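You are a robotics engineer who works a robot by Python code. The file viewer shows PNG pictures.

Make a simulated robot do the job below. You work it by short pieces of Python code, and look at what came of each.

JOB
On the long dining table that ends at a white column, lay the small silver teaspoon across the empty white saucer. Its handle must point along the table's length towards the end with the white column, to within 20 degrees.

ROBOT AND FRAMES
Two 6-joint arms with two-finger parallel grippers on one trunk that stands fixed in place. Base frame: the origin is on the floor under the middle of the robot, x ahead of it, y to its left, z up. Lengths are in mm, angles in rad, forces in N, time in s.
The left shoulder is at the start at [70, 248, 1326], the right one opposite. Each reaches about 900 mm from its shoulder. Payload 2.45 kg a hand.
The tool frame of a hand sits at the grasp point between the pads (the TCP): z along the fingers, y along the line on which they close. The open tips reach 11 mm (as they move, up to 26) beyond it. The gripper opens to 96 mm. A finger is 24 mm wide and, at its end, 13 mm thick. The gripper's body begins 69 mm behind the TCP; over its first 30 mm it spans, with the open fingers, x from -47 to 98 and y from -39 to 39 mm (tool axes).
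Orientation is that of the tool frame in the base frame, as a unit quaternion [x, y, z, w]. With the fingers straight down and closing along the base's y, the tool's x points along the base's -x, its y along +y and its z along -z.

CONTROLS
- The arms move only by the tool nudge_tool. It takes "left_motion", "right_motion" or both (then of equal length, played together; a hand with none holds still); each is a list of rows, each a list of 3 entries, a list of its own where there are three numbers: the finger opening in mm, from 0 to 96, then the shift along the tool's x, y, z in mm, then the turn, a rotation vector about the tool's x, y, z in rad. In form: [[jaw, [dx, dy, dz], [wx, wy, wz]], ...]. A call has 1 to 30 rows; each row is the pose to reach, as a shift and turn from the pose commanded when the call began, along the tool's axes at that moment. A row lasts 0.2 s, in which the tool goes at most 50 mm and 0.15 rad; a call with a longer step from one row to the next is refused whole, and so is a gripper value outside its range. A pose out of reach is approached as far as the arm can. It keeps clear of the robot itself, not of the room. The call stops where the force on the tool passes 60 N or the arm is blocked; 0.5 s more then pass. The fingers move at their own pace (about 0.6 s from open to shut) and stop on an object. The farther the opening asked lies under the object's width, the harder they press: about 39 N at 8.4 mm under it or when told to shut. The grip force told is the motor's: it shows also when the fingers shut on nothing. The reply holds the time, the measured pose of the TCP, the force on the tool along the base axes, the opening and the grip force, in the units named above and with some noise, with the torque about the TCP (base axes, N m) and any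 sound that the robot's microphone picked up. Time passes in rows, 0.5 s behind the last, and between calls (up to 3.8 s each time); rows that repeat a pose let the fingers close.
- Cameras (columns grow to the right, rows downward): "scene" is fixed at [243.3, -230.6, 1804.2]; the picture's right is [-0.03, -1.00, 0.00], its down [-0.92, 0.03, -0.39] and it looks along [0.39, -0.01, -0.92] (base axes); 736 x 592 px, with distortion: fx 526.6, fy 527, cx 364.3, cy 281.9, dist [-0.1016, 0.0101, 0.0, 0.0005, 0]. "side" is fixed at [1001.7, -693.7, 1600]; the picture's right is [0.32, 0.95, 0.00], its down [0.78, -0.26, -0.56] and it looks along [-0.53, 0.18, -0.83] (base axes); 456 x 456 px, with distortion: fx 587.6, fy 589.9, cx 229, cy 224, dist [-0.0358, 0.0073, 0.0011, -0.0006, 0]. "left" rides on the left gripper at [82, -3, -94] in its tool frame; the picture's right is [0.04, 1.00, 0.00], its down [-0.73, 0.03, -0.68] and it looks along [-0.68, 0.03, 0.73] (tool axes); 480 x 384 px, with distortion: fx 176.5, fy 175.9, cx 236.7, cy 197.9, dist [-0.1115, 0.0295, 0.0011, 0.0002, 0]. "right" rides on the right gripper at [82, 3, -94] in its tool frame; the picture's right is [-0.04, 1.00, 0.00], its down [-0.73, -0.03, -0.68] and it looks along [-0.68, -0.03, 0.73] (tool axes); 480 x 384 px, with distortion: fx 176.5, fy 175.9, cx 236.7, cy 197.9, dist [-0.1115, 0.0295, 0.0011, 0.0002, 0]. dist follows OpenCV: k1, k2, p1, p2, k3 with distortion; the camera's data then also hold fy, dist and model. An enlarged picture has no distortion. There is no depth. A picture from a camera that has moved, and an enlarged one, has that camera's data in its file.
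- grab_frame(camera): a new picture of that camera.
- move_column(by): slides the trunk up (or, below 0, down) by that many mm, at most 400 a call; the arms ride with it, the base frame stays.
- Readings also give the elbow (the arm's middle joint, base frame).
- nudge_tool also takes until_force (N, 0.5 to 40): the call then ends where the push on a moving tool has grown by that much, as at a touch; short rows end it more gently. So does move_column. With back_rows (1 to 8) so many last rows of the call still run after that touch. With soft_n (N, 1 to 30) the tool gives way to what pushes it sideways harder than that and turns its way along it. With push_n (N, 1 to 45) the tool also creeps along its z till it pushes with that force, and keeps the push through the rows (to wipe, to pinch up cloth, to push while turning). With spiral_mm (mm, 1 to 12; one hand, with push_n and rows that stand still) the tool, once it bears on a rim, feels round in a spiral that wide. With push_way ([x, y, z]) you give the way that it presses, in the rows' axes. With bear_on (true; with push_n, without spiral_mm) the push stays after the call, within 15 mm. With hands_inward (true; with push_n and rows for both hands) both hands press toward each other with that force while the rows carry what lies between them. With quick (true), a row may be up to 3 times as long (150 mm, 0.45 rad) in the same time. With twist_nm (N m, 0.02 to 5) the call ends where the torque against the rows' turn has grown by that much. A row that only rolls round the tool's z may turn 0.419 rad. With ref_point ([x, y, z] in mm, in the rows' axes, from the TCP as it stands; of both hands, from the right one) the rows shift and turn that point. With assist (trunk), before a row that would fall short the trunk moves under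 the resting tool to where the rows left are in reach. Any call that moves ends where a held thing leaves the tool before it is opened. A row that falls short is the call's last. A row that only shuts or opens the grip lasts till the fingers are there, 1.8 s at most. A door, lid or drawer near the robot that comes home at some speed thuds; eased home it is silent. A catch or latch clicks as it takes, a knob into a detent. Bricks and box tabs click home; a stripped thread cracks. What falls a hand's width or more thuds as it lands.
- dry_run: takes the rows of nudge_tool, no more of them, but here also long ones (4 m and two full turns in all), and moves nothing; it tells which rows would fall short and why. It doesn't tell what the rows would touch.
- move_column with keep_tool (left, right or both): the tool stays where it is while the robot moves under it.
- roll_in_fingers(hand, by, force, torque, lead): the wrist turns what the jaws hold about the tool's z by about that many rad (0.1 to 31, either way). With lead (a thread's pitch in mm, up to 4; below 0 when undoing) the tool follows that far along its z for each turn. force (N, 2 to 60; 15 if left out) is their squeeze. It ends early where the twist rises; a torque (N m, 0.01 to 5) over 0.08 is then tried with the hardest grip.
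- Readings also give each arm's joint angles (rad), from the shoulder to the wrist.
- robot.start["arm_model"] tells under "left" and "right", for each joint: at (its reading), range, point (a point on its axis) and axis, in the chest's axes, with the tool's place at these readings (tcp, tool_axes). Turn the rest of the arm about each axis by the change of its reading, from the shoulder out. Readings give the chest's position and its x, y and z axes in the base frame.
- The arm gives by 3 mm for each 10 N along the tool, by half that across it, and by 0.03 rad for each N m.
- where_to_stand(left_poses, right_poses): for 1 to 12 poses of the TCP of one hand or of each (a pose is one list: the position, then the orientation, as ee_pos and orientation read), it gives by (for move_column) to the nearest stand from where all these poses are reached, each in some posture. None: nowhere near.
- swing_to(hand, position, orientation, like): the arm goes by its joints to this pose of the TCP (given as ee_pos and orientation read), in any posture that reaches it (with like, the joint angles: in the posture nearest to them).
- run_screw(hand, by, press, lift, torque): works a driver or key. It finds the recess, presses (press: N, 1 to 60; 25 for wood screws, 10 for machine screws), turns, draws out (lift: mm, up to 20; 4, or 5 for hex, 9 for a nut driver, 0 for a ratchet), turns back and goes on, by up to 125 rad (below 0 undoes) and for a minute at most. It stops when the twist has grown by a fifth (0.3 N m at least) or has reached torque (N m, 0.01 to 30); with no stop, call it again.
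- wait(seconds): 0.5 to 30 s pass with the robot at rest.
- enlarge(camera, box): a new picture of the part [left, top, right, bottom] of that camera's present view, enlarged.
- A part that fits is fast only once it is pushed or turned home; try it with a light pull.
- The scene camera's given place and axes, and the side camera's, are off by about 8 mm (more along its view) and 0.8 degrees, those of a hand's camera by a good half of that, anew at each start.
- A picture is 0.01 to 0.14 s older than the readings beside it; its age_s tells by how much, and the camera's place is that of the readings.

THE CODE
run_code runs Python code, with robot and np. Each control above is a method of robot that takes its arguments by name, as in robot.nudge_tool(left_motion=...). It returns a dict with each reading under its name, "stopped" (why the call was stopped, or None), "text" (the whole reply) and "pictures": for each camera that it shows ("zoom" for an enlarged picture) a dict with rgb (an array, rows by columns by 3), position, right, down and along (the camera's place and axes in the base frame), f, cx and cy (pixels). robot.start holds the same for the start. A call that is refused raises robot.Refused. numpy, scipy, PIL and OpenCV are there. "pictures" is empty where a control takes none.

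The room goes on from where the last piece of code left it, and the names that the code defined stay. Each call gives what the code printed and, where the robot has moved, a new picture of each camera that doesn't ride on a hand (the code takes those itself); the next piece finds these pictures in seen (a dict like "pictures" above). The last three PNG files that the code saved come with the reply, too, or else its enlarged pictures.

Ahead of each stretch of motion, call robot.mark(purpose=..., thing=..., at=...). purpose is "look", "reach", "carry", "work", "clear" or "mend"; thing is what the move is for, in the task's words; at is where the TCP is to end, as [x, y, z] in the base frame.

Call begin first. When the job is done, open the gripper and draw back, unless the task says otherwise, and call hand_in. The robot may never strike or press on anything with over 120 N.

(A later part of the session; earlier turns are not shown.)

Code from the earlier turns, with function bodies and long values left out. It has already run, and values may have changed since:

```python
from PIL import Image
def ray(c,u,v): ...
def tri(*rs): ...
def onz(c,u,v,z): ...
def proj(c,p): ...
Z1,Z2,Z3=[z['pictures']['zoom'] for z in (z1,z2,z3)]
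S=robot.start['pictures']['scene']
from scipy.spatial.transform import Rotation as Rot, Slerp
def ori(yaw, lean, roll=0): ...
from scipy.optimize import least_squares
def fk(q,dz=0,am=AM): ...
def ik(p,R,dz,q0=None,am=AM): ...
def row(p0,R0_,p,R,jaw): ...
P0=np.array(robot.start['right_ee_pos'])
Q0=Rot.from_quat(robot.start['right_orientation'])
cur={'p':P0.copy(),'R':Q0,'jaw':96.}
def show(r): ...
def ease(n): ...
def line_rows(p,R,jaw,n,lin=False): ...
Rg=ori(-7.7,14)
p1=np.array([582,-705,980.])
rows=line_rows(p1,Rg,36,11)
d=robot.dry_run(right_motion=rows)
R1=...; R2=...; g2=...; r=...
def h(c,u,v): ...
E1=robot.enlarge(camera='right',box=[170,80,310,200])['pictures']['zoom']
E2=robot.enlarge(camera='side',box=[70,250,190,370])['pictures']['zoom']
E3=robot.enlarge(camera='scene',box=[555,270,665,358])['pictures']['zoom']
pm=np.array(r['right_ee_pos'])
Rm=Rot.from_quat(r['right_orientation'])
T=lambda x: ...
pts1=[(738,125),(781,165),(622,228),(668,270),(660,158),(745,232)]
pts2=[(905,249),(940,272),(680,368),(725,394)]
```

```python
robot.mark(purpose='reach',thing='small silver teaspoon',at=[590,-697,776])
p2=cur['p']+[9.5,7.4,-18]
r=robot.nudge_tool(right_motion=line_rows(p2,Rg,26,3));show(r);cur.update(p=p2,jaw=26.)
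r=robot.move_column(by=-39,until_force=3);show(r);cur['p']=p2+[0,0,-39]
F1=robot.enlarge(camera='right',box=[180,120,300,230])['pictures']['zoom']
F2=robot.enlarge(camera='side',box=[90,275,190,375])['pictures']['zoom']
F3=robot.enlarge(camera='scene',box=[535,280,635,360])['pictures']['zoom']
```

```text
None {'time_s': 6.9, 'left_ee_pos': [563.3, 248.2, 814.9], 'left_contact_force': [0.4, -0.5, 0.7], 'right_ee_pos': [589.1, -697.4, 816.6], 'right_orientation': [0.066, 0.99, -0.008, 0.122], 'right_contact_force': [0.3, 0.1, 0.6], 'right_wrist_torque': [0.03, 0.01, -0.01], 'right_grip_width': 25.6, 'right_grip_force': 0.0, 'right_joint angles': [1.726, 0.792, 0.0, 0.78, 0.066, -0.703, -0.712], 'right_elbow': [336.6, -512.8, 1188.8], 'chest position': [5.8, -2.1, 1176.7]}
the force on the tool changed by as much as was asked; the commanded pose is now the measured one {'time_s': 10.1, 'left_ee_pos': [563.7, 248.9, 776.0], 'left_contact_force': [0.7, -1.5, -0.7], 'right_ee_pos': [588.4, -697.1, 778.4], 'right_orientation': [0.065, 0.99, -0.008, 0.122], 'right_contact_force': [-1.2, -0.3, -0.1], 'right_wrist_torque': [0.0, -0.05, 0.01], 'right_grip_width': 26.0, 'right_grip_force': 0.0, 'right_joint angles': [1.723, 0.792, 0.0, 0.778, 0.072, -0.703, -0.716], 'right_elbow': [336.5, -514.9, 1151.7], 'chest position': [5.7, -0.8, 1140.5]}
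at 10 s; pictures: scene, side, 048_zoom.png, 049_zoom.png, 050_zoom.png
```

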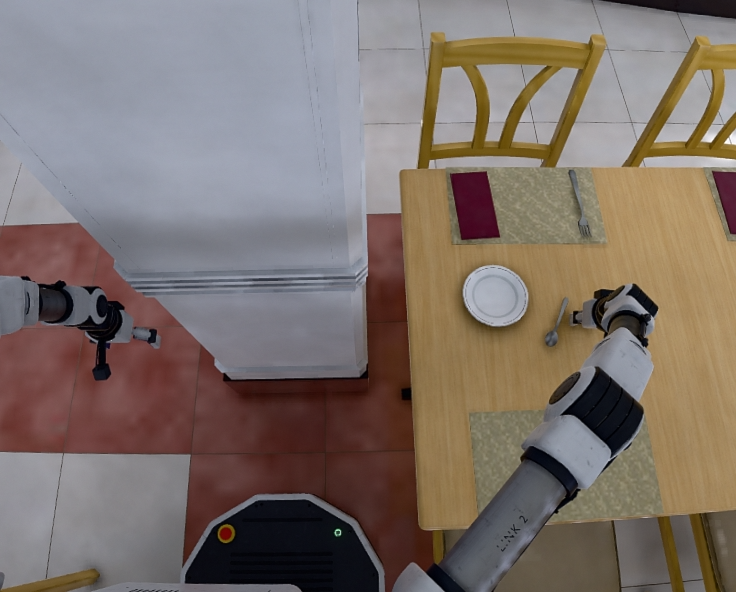

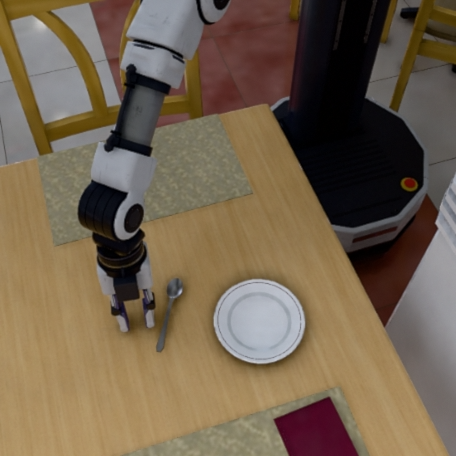

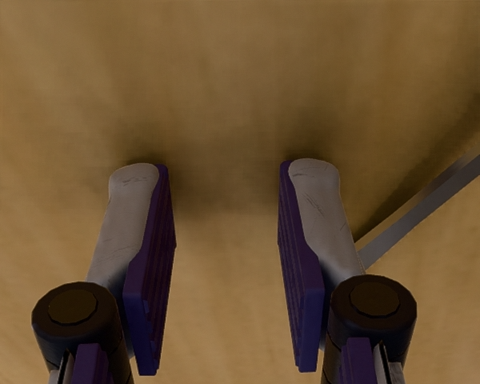

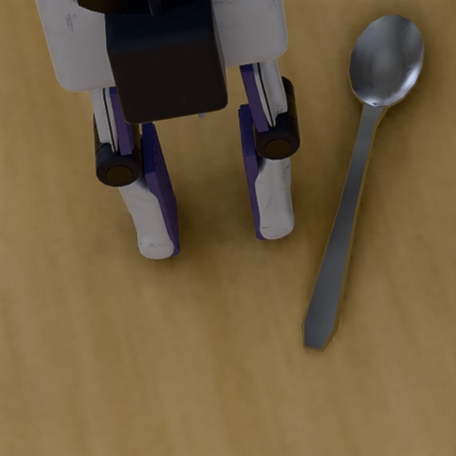

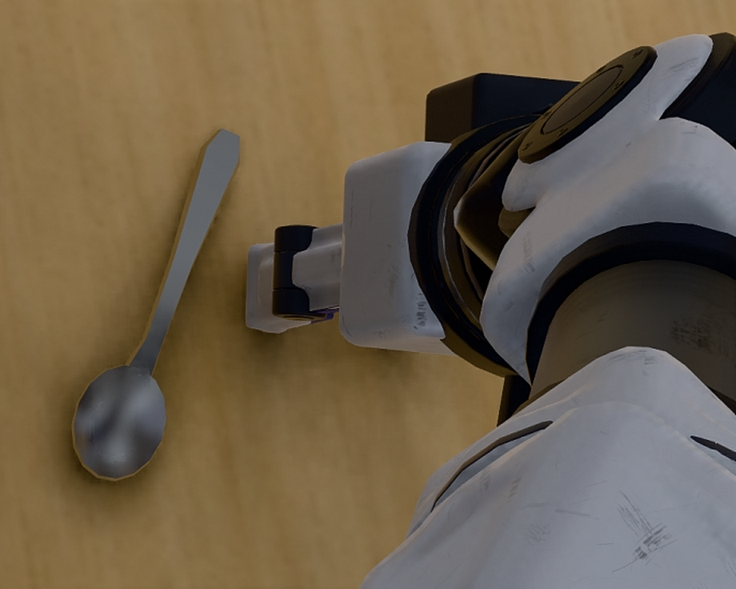

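```python
print(r['text'])
pm=np.array(r['right_ee_pos']);Rm=Rot.from_quat(r['right_orientation'])
new={}
for n,c_,d_ in (('end',(230,132),(314,347)),('neck',(140,368),(375,105)),('tip',(102,479),(398,15))):
    new[n]=tri(ray(F3,*c_),ray(F2,*d_));print(n,new[n])
v=new['end'][0]-new['tip'][0];print('heading',np.degrees(np.arctan2(v[1],v[0])))
v=new['end'][0]-new['neck'][0];print('heading',np.degrees(np.arctan2(v[1],v[0])))
print('fixed tip corner',tri(ray(F3,250,247),ray(F2,292,233)),'expected',T([-11,23.5,24]))
print('old handle spot in side zoom',proj(F2,[588,-705.6,752]),'pads at (179,252) (257,237)')
print('side inner corners',proj(F2,T([-12,13,25])),proj(F2,T([-12,-13,25])))
G2=robot.enlarge(camera='side',box=[90,275,190,375])['pictures']['zoom']
R3=robot.grab_frame(camera='right')['pictures']['right']
L3=robot.grab_frame(camera='left')['pictures']['left']
Image.fromarray(G2['rgb']).save('g2.png')
Image.fromarray(R3['rgb']).resize((960,768),Image.LANCZOS).save('r3.png')
Image.fromarray(L3['rgb']).resize((960,768),Image.LANCZOS).save('l3.png')
```

```text
time_s: 10.1
left_ee_pos: [563.7, 248.9, 776.0]
left_orientation: [0.0, 1.0, 0.001, 0.0]
left_contact_force: [0.7, -1.5, -0.7]
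left_wrist_torque: [-0.02, 0.0, -0.03]
left_grip_width: 95.9
left_grip_force: 0.1
left_joint angles: [1.995, 0.003, 0.0, 1.651, -0.003, -0.342, 0.002]
left_elbow: [424.7, 251.0, 1267.6]
right_ee_pos: [588.4, -697.1, 778.4]
right_orientation: [0.065, 0.99, -0.008, 0.122]
right_contact_force: [-1.2, -0.3, -0.1]
right_wrist_torque: [0.0, -0.05, 0.01]
right_grip_width: 26.0
right_grip_force: 0.0
right_joint angles: [1.723, 0.792, 0.0, 0.778, 0.072, -0.703, -0.716]
right_elbow: [336.5, -514.9, 1151.7]
trunk travel left (down, up): [-625.0, 215.0]
chest position: [5.7, -0.8, 1140.5]
chest axes: [[1.0, 0.0, -0.0043], [0.0, 1.0, 0.0016], [0.0043, -0.0016, 1.0]]
stopped: the force on the tool changed by as much as was asked; the commanded pose is now the measured one
end (array([ 640.27, -686.61,  746.98]), [1.2, 1.2])
neck (array([ 562.82, -642.83,  753.55]), [0.7, 0.7])
tip (array([ 529.51, -625.53,  752.14]), [1.2, 1.2])
heading -28.875177622303976
heading -29.478210159963695
fixed tip corner (array([ 600.38, -683.2 ,  752.81]), [1.1, 1.1]) expected [ 607.83 -675.96  757.79]
old handle spot in side zoom [217.03 220.89] pads at (179,252) (257,237)
side inner corners [283.43 248.58] [207.15 262.28]
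at 10 s; pictures: g2.png, r3.png, l3.png
```

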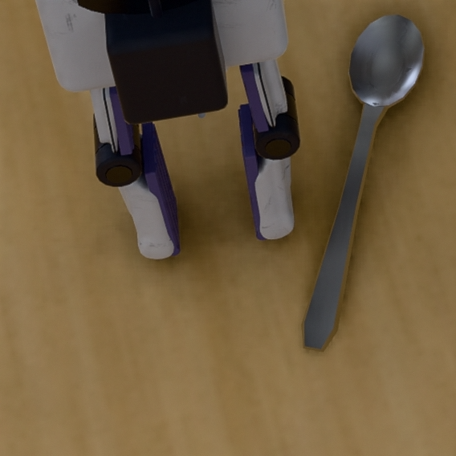

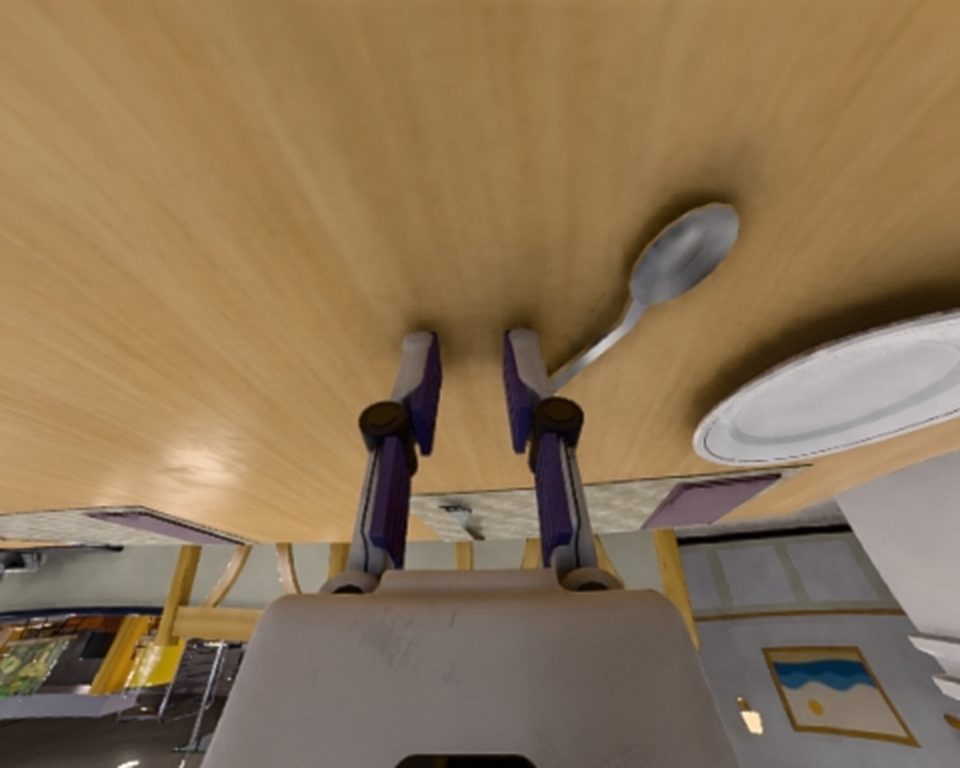

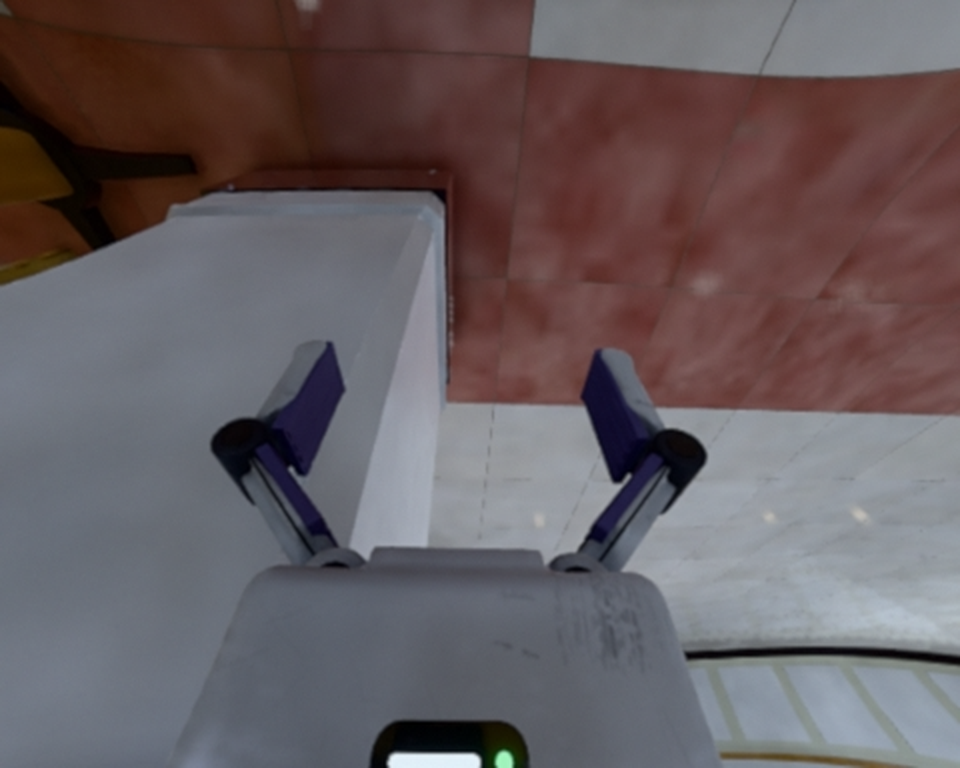

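```python
cur.update(p=np.array([588.7,-697.2,778.2]),R=Rg)
def path_rows(ps,Rs,js): return [row(cur['p'],cur['R'],p,R,j) for p,R,j in zip(ps,Rs,js)]
p3=np.array([584.3,-644.0,799.]);Rg2=ori(-29.2,14)
ss=[0,0.05,0.35,0.75,0.97,1];zz=[791,804,809,809,804,799]
ps=[np.r_[(cur['p']+s*(p3-cur['p']))[:2],z] for s,z in zip(ss,zz)]
rows=path_rows(ps,[ori(-7.7+s*(-21.5),14) for s in ss],[26,26,32,32,32,32])
d=robot.dry_run(right_motion=rows);print(d['text'])
if 'every row' in d['text']:
    robot.mark(purpose='mend',thing='small silver teaspoon',at=[584,-644,780])
    r=robot.nudge_tool(right_motion=rows);show(r);cur.update(p=p3,R=Rg2,jaw=32.)
    F1=robot.enlarge(camera='right',box=[170,100,310,225])['pictures']['zoom']
    F2=robot.enlarge(camera='side',box=[115,262,215,362])['pictures']['zoom']
    F3=robot.enlarge(camera='scene',box=[515,280,615,360])['pictures']['zoom']
```

```text
every row is in reach
None {'time_s': 11.6, 'left_ee_pos': [563.6, 248.4, 776.3], 'left_contact_force': [0.7, -0.3, 0.0], 'right_ee_pos': [583.4, -644.0, 798.9], 'right_orientation': [0.249, 0.96, -0.028, 0.121], 'right_contact_force': [0.1, -0.6, 0.3], 'right_wrist_torque': [-0.01, -0.03, -0.03], 'right_grip_width': 31.5, 'right_grip_force': 0.0, 'right_joint angles': [1.96, 0.777, 0.0, 1.162, -0.435, -0.483, 0.103], 'right_elbow': [327.8, -511.2, 1215.3], 'chest position': [5.8, -0.9, 1140.4]}
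at 12 s; pictures: scene, side, 057_zoom.png, 058_zoom.png, 059_zoom.png
```

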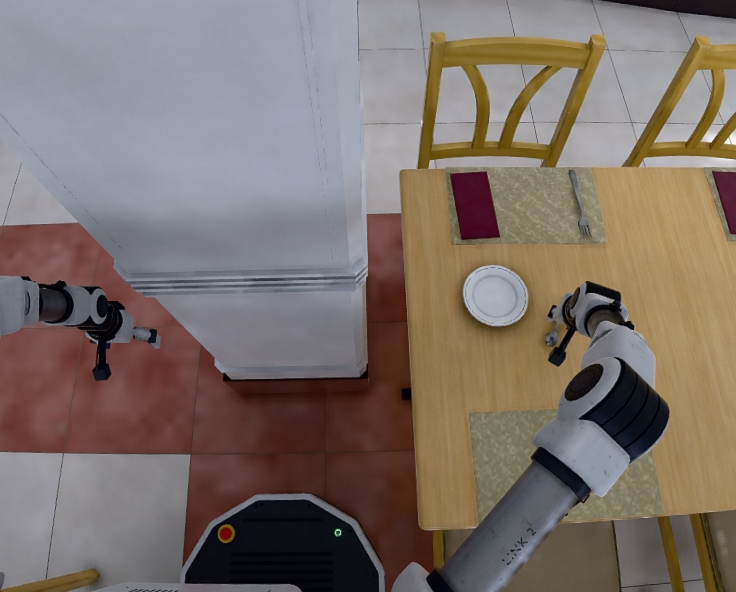

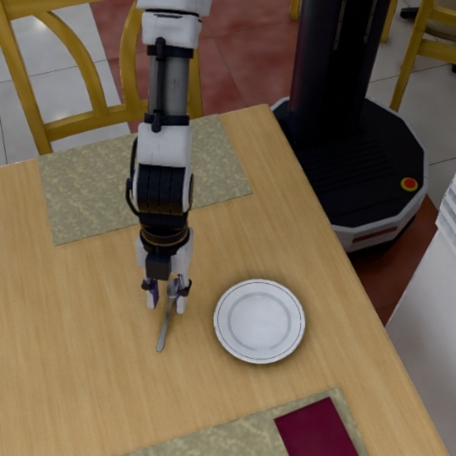

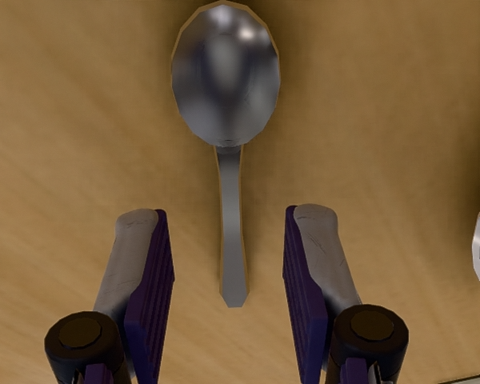

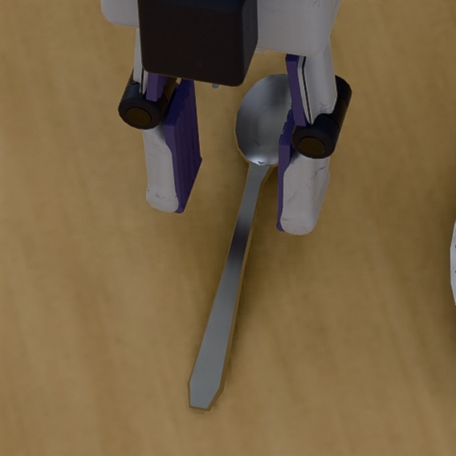

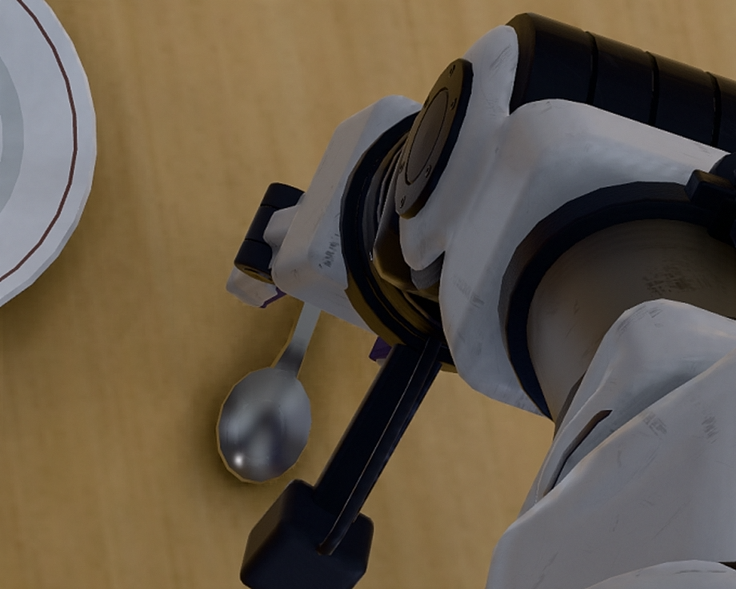

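```python
robot.mark(purpose='reach',thing='small silver teaspoon',at=[585,-643,780])
p4=np.array([584.8,-643.2,780.])
ps=[cur['p']+s*(p4-cur['p']) for s in (0.35,0.8,1,1)]
r=robot.nudge_tool(right_motion=path_rows(ps,[Rg2]*4,[28,22,18,0]));show(r);cur.update(p=p4,jaw=0.)
rg=r
H1=robot.enlarge(camera='right',box=[170,100,310,225])['pictures']['zoom']
H2=robot.enlarge(camera='side',box=[115,262,215,362])['pictures']['zoom']
H3=robot.enlarge(camera='scene',box=[515,280,615,360])['pictures']['zoom']
```

```text
None {'time_s': 13.3, 'left_ee_pos': [563.6, 248.7, 776.1], 'left_contact_force': [-0.7, 0.2, -0.9], 'right_ee_pos': [583.5, -642.7, 780.2], 'right_orientation': [0.249, 0.961, -0.03, 0.119], 'right_contact_force': [0.9, 0.5, -0.3], 'right_wrist_torque': [0.04, 0.01, 0.01], 'right_grip_width': 8.5, 'right_grip_force': 38.4, 'right_joint angles': [1.904, 0.761, 0.0, 1.136, -0.374, -0.461, 0.063], 'right_elbow': [338.9, -508.0, 1202.7], 'chest position': [5.8, -0.7, 1140.4]}
at 13 s; pictures: scene, side, 062_zoom.png, 063_zoom.png, 064_zoom.png
```

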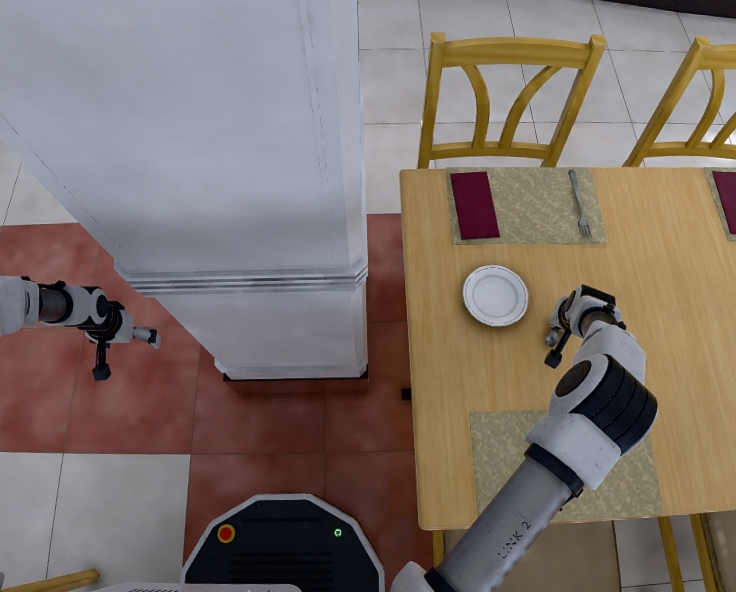

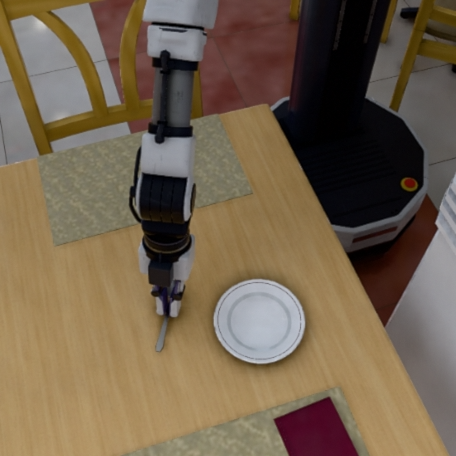

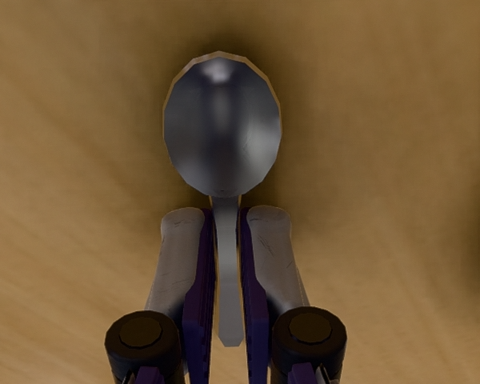

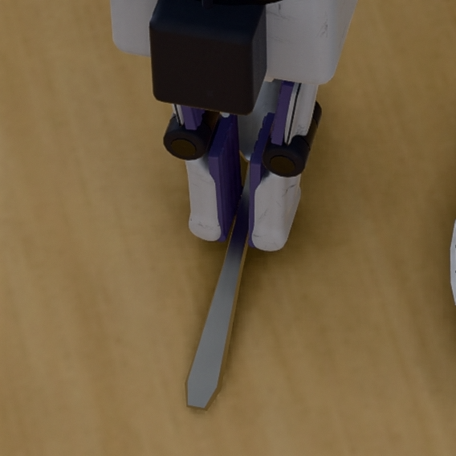

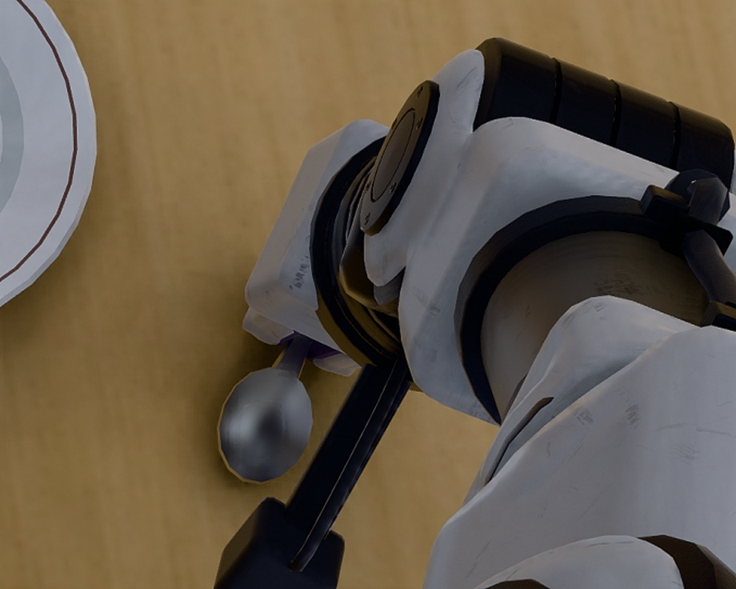

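```python
Mt=Rg2.inv().apply(np.array([592.5,-648.8,750])-np.array([583.9,-643.0,780.1]));print(Mt)
Rp=ori(89.5,17.5,-7)
pf=np.array([653.3,-511.5,763.])-Rp.apply(Mt);print('final tcp',pf, ik(pf,Rp,-186,[1.8,.6,0,.8,0,-1,-2.2]))
p5=pf+[0,0,16]
n=20
t=np.arange(1,n+1)/n
w=np.array([0,0.15,.5,.85]+[1]*12+[.85,.6,.3,.1]);s=np.cumsum(w)/w.sum()
zz=np.interp(np.arange(1,n+1),[0,1,2,3,4,6,14,17,20],[780,788,802,814,822,828,828,822,p5[2]])
ps=[np.r_[(cur['p']+a*(p5-cur['p']))[:2],z] for a,z in zip(s,zz)]
Rs=[ori(-29.2+a*118.7,14+a*3.5,-7*a) for a in s]
rows=path_rows(ps,Rs,[0]*n)
q=np.array(rg['right_joint angles'])
for p_,R_ in list(zip(ps,Rs))[::3]:
    o=ik(p_,R_,-186,q);q=o[0];print(*o)
d=robot.dry_run(right_motion=rows+path_rows([pf-[0,0,5]],[Rp],[0]));print(d['text'])
if 'every row' in d['text']:
    robot.mark(purpose='carry',thing='small silver teaspoon',at=[float(x) for x in pf])
    r=robot.nudge_tool(right_motion=rows);show(r);cur.update(p=p5,R=Rp)
    J1=robot.enlarge(camera='right',box=[110,70,360,270])['pictures']['zoom']
    J2=robot.enlarge(camera='side',box=[200,260,320,380])['pictures']['zoom']
    J3=robot.enlarge(camera='scene',box=[445,250,555,338])['pictures']['zoom']
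```

```text
[-2.75 -0.87 31.71]
final tcp [ 648.75 -523.62  792.09] (array([ 1.68,  0.56, -0.  ,  0.71,  0.31, -1.03, -2.31]), 0.0, array([ 389.95, -449.06, 1143.45]), 666)
[ 1.9   0.75  0.    1.11 -0.35 -0.49  0.05] 0.0 [ 340.52 -505.1  1199.64] 618
[ 2.    0.77  0.    1.17 -0.4  -0.52 -0.12] 0.0 [ 329.64 -509.04 1225.37] 609
[ 2.01  0.75  0.    1.17 -0.24 -0.54 -0.63] 0.0 [ 333.48 -503.95 1228.96] 608
[ 1.98  0.72  0.    1.13 -0.05 -0.6  -1.17] 0.0 [ 343.36 -495.12 1223.98] 615
[ 1.92  0.67  0.    1.04  0.1  -0.73 -1.64] 0.0 [ 357.15 -482.64 1213.02] 628
[ 1.84  0.62  0.    0.9   0.21 -0.9  -2.06] 0.0 [ 374.88 -465.54 1190.56] 646
[ 1.74  0.57  0.    0.77  0.27 -1.02 -2.28] 0.0 [ 386.85 -452.58 1163.83] 661
every row is in reach
None {'time_s': 17.7, 'left_ee_pos': [563.8, 248.7, 776.1], 'left_contact_force': [0.6, -0.2, 0.1], 'right_ee_pos': [647.6, -523.8, 808.9], 'right_orientation': [0.701, -0.694, -0.064, -0.152], 'right_contact_force': [0.5, -0.5, -0.3], 'right_wrist_torque': [0.01, 0.01, -0.01], 'right_grip_width': 8.5, 'right_grip_force': 39.0, 'right_joint angles': [1.761, 0.581, 0.0, 0.805, 0.265, -1.0, -2.302], 'right_elbow': [384.2, -453.0, 1169.7], 'chest position': [5.4, -1.2, 1140.9]}
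at 18 s; pictures: scene, side, 068_zoom.png, 069_zoom.png, 070_zoom.png
```

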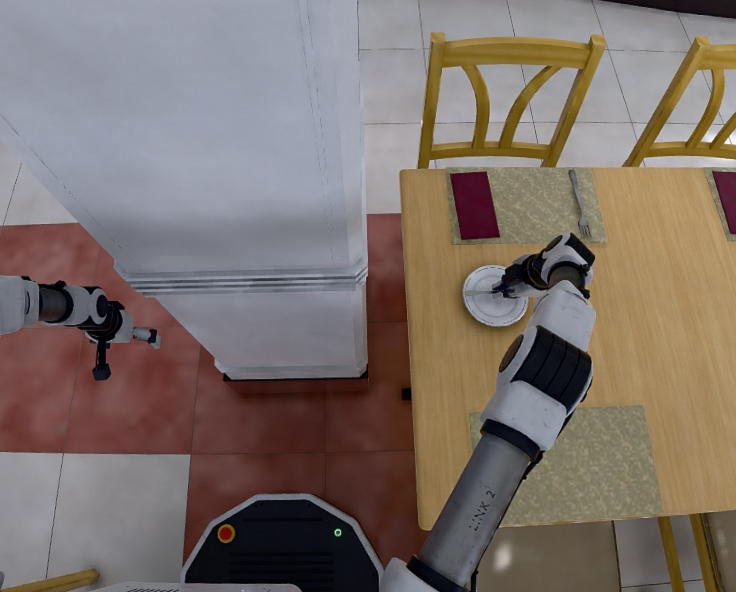

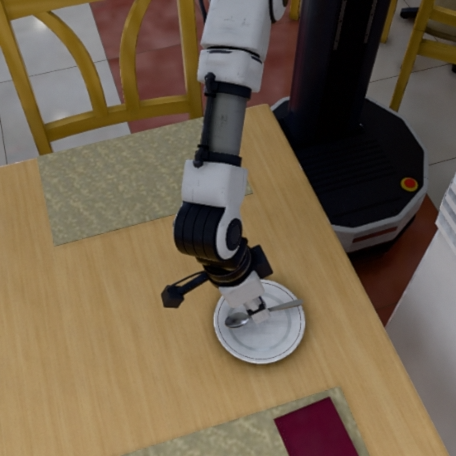

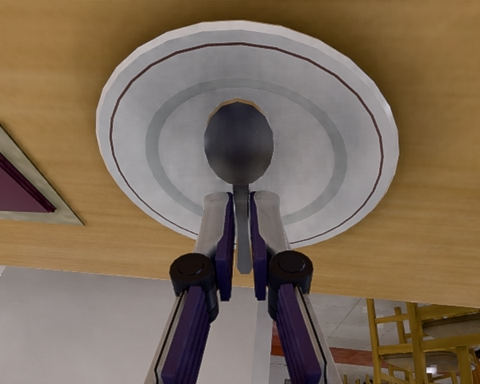

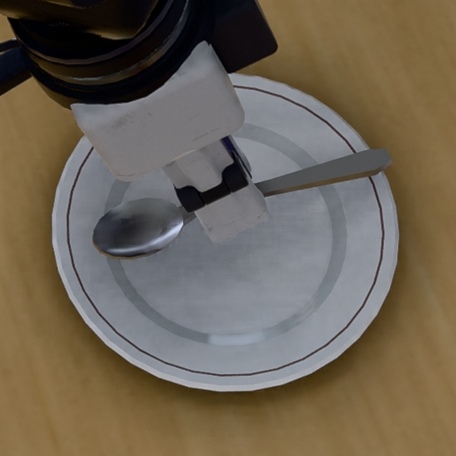

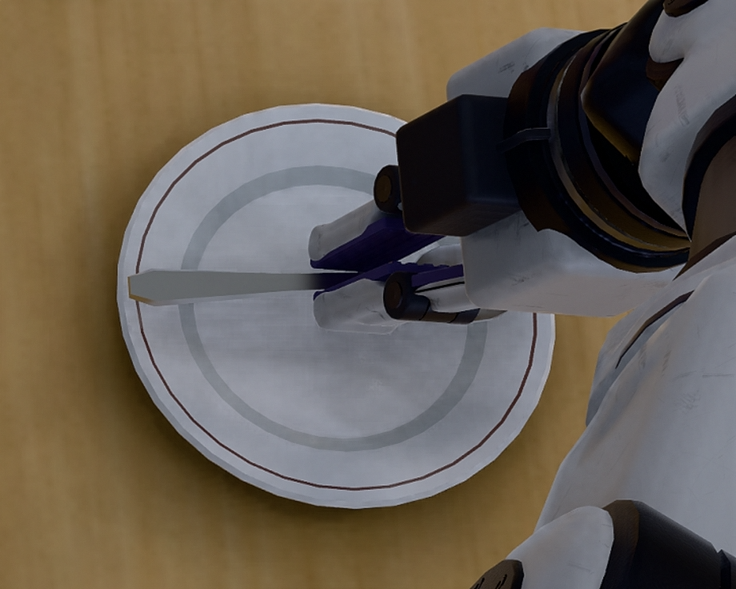

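```python
e=tri(ray(J3,128,286),ray(J2,390,156));print('end',e,'saucer centre 645.8,-525, rim z 762')
print('tip',onz(J2,93,238,e[0][2]-1.8))
dx=float(np.clip(645.8-e[0][0],-3,3))
pt=pf+[dx,0,-3]
robot.mark(purpose='carry',thing='small silver teaspoon',at=[float(x) for x in pf])
dzs=np.array([4.5,9,12,14,15.5,17,18,19])
ps=[cur['p']+[dx*min(1,a/12),0,-a] for a in dzs]
r=robot.nudge_tool(right_motion=path_rows(ps,[Rp]*len(ps),[0]*len(ps)),until_force=2.5);show(r)
K1=robot.enlarge(camera='right',box=[170,100,310,225])['pictures']['zoom']
K2=robot.enlarge(camera='side',box=[200,260,320,380])['pictures']['zoom']
K3=robot.enlarge(camera='scene',box=[445,250,555,338])['pictures']['zoom']
```

```text
end (array([ 646.29, -454.2 ,  779.93]), [1.1, 1.1]) saucer centre 645.8,-525, rim z 762
tip [ 641.81 -579.55  778.13]
stopped in row 5 (right hand): the force on the tool changed by as much as was asked; the commanded pose now lies on the row's line, as far along as the tool got {'time_s': 19.1, 'left_ee_pos': [563.7, 248.4, 776.1], 'left_contact_force': [0.5, 0.2, -0.3], 'right_ee_pos': [647.4, -524.3, 797.1], 'right_orientation': [0.7, -0.695, -0.064, -0.153], 'right_contact_force': [-0.6, 0.6, 0.0], 'right_wrist_torque': [0.01, -0.01, 0.0], 'right_grip_width': 8.5, 'right_grip_force': 39.1, 'right_joint angles': [1.728, 0.576, 0.0, 0.784, 0.288, -0.995, -2.314], 'right_elbow': [385.8, -452.9, 1161.4], 'chest position': [5.3, -1.4, 1140.9]}
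at 19 s; pictures: scene, side, 073_zoom.png, 074_zoom.png, 075_zoom.png
```

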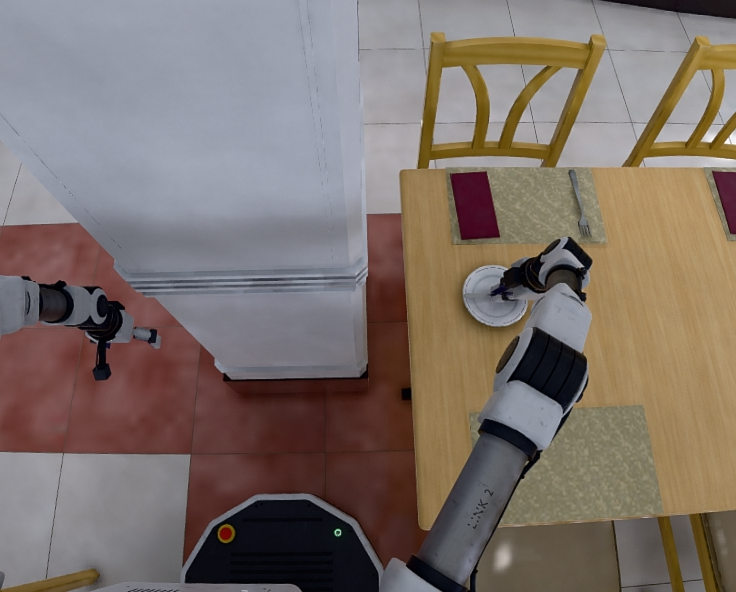

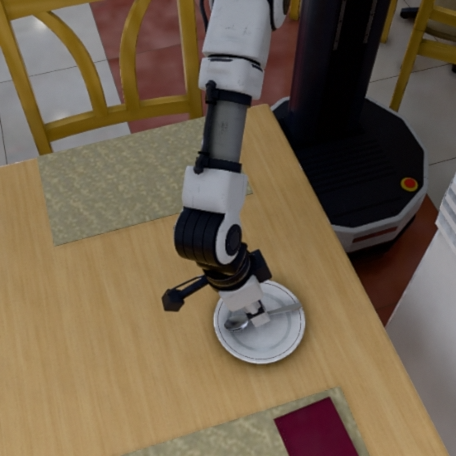

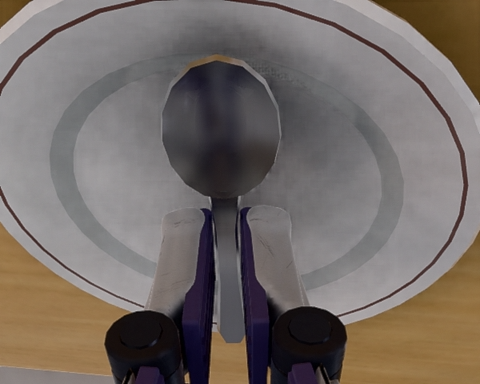

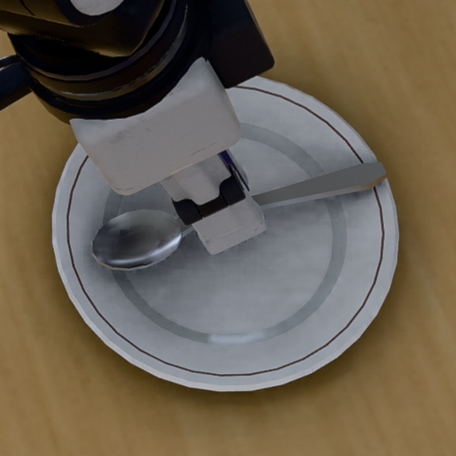

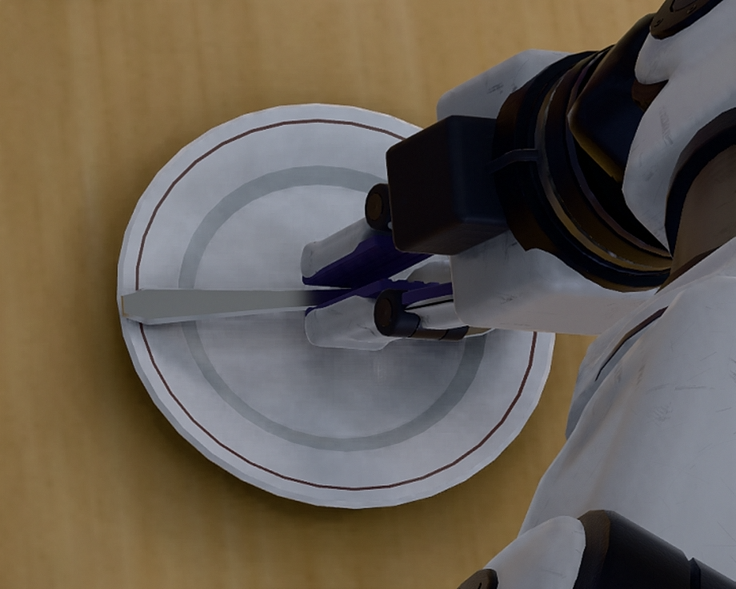

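```python
cur.update(p=np.array([648.2,-523.8,796.5]),R=Rp)
offs=[[0,0,0],[0,-1,6],[-2,-4,20],[-8,-12,44],[-22,-28,72],[-42,-48,98],[-60,-66,116],[-68,-74,122]]
ps=[cur['p']+o for o in offs]
rows=path_rows(ps,[Rp]*8,[22,22,22,50,70,70,70,70])
d=robot.dry_run(right_motion=rows);print(d['text'])
if 'every row' in d['text']:
    robot.mark(purpose='clear',thing='small silver teaspoon',at=[float(x) for x in ps[-1]])
    r=robot.nudge_tool(right_motion=rows);show(r)
    N1=robot.enlarge(camera='right',box=[100,90,280,230])['pictures']['zoom']
    N2=robot.enlarge(camera='side',box=[200,260,320,380])['pictures']['zoom']
    N3=robot.enlarge(camera='scene',box=[445,250,555,338])['pictures']['zoom']
```

```text
every row is in reach
None {'time_s': 21.4, 'left_ee_pos': [563.8, 248.7, 776.1], 'left_contact_force': [0.8, 1.0, -0.6], 'right_ee_pos': [579.5, -598.5, 920.8], 'right_orientation': [0.703, -0.691, -0.064, -0.154], 'right_contact_force': [0.0, -0.6, 1.0], 'right_wrist_torque': [0.03, -0.01, 0.0], 'right_grip_width': 69.8, 'right_grip_force': 0.0, 'right_joint angles': [2.145, 0.812, 0.0, 1.012, -0.098, -1.087, -2.239], 'right_elbow': [305.5, -519.3, 1258.3], 'chest position': [4.1, -2.5, 1140.1]}
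at 21 s; pictures: scene, side, 079_zoom.png, 080_zoom.png, 081_zoom.png
```

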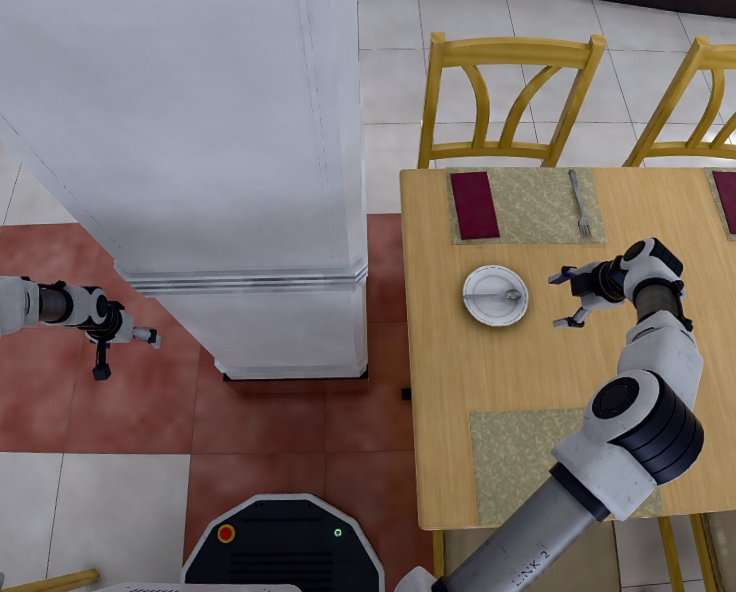

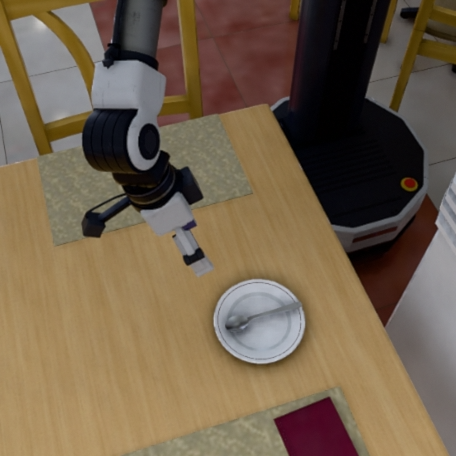

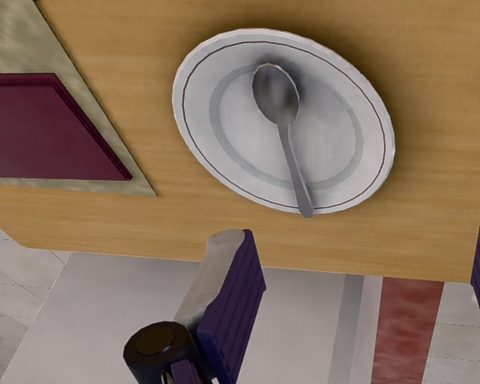

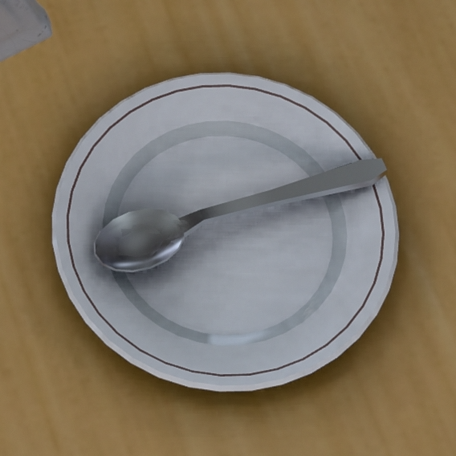

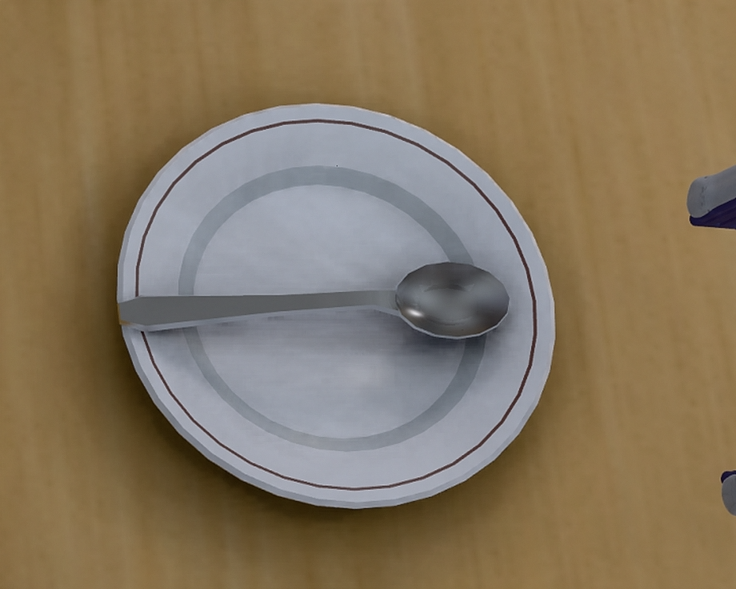

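```python
e=tri(ray(N3,118,311),ray(N2,384,165))[0];t_=tri(ray(N3,509,301),ray(N2,95,251))[0]
v=e-t_;ed=onz(S,405,169,747)-onz(S,700,167,747)
print(e,t_,'handle',np.degrees(np.arctan2(v[1],v[0])),'table',np.degrees(np.arctan2(ed[1],ed[0])))
N4=robot.enlarge(camera='scene',box=[445,250,555,338])['pictures']['zoom']
```

```text
[ 643.23 -453.55  765.35] [ 641.91 -579.85  766.65] handle 89.40036399225613 table 89.57622592729237
at 21 s; pictures: 083_zoom.png
```

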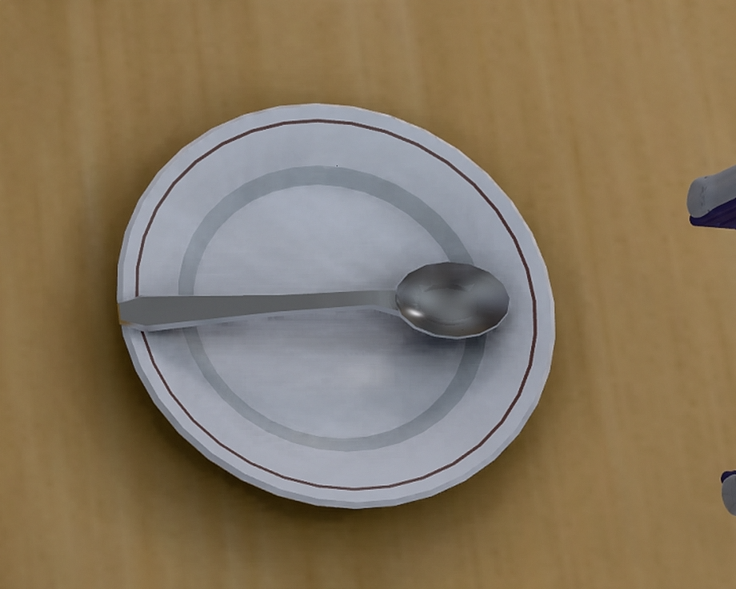

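Request:
hand_in()

```text
Handed in.
```

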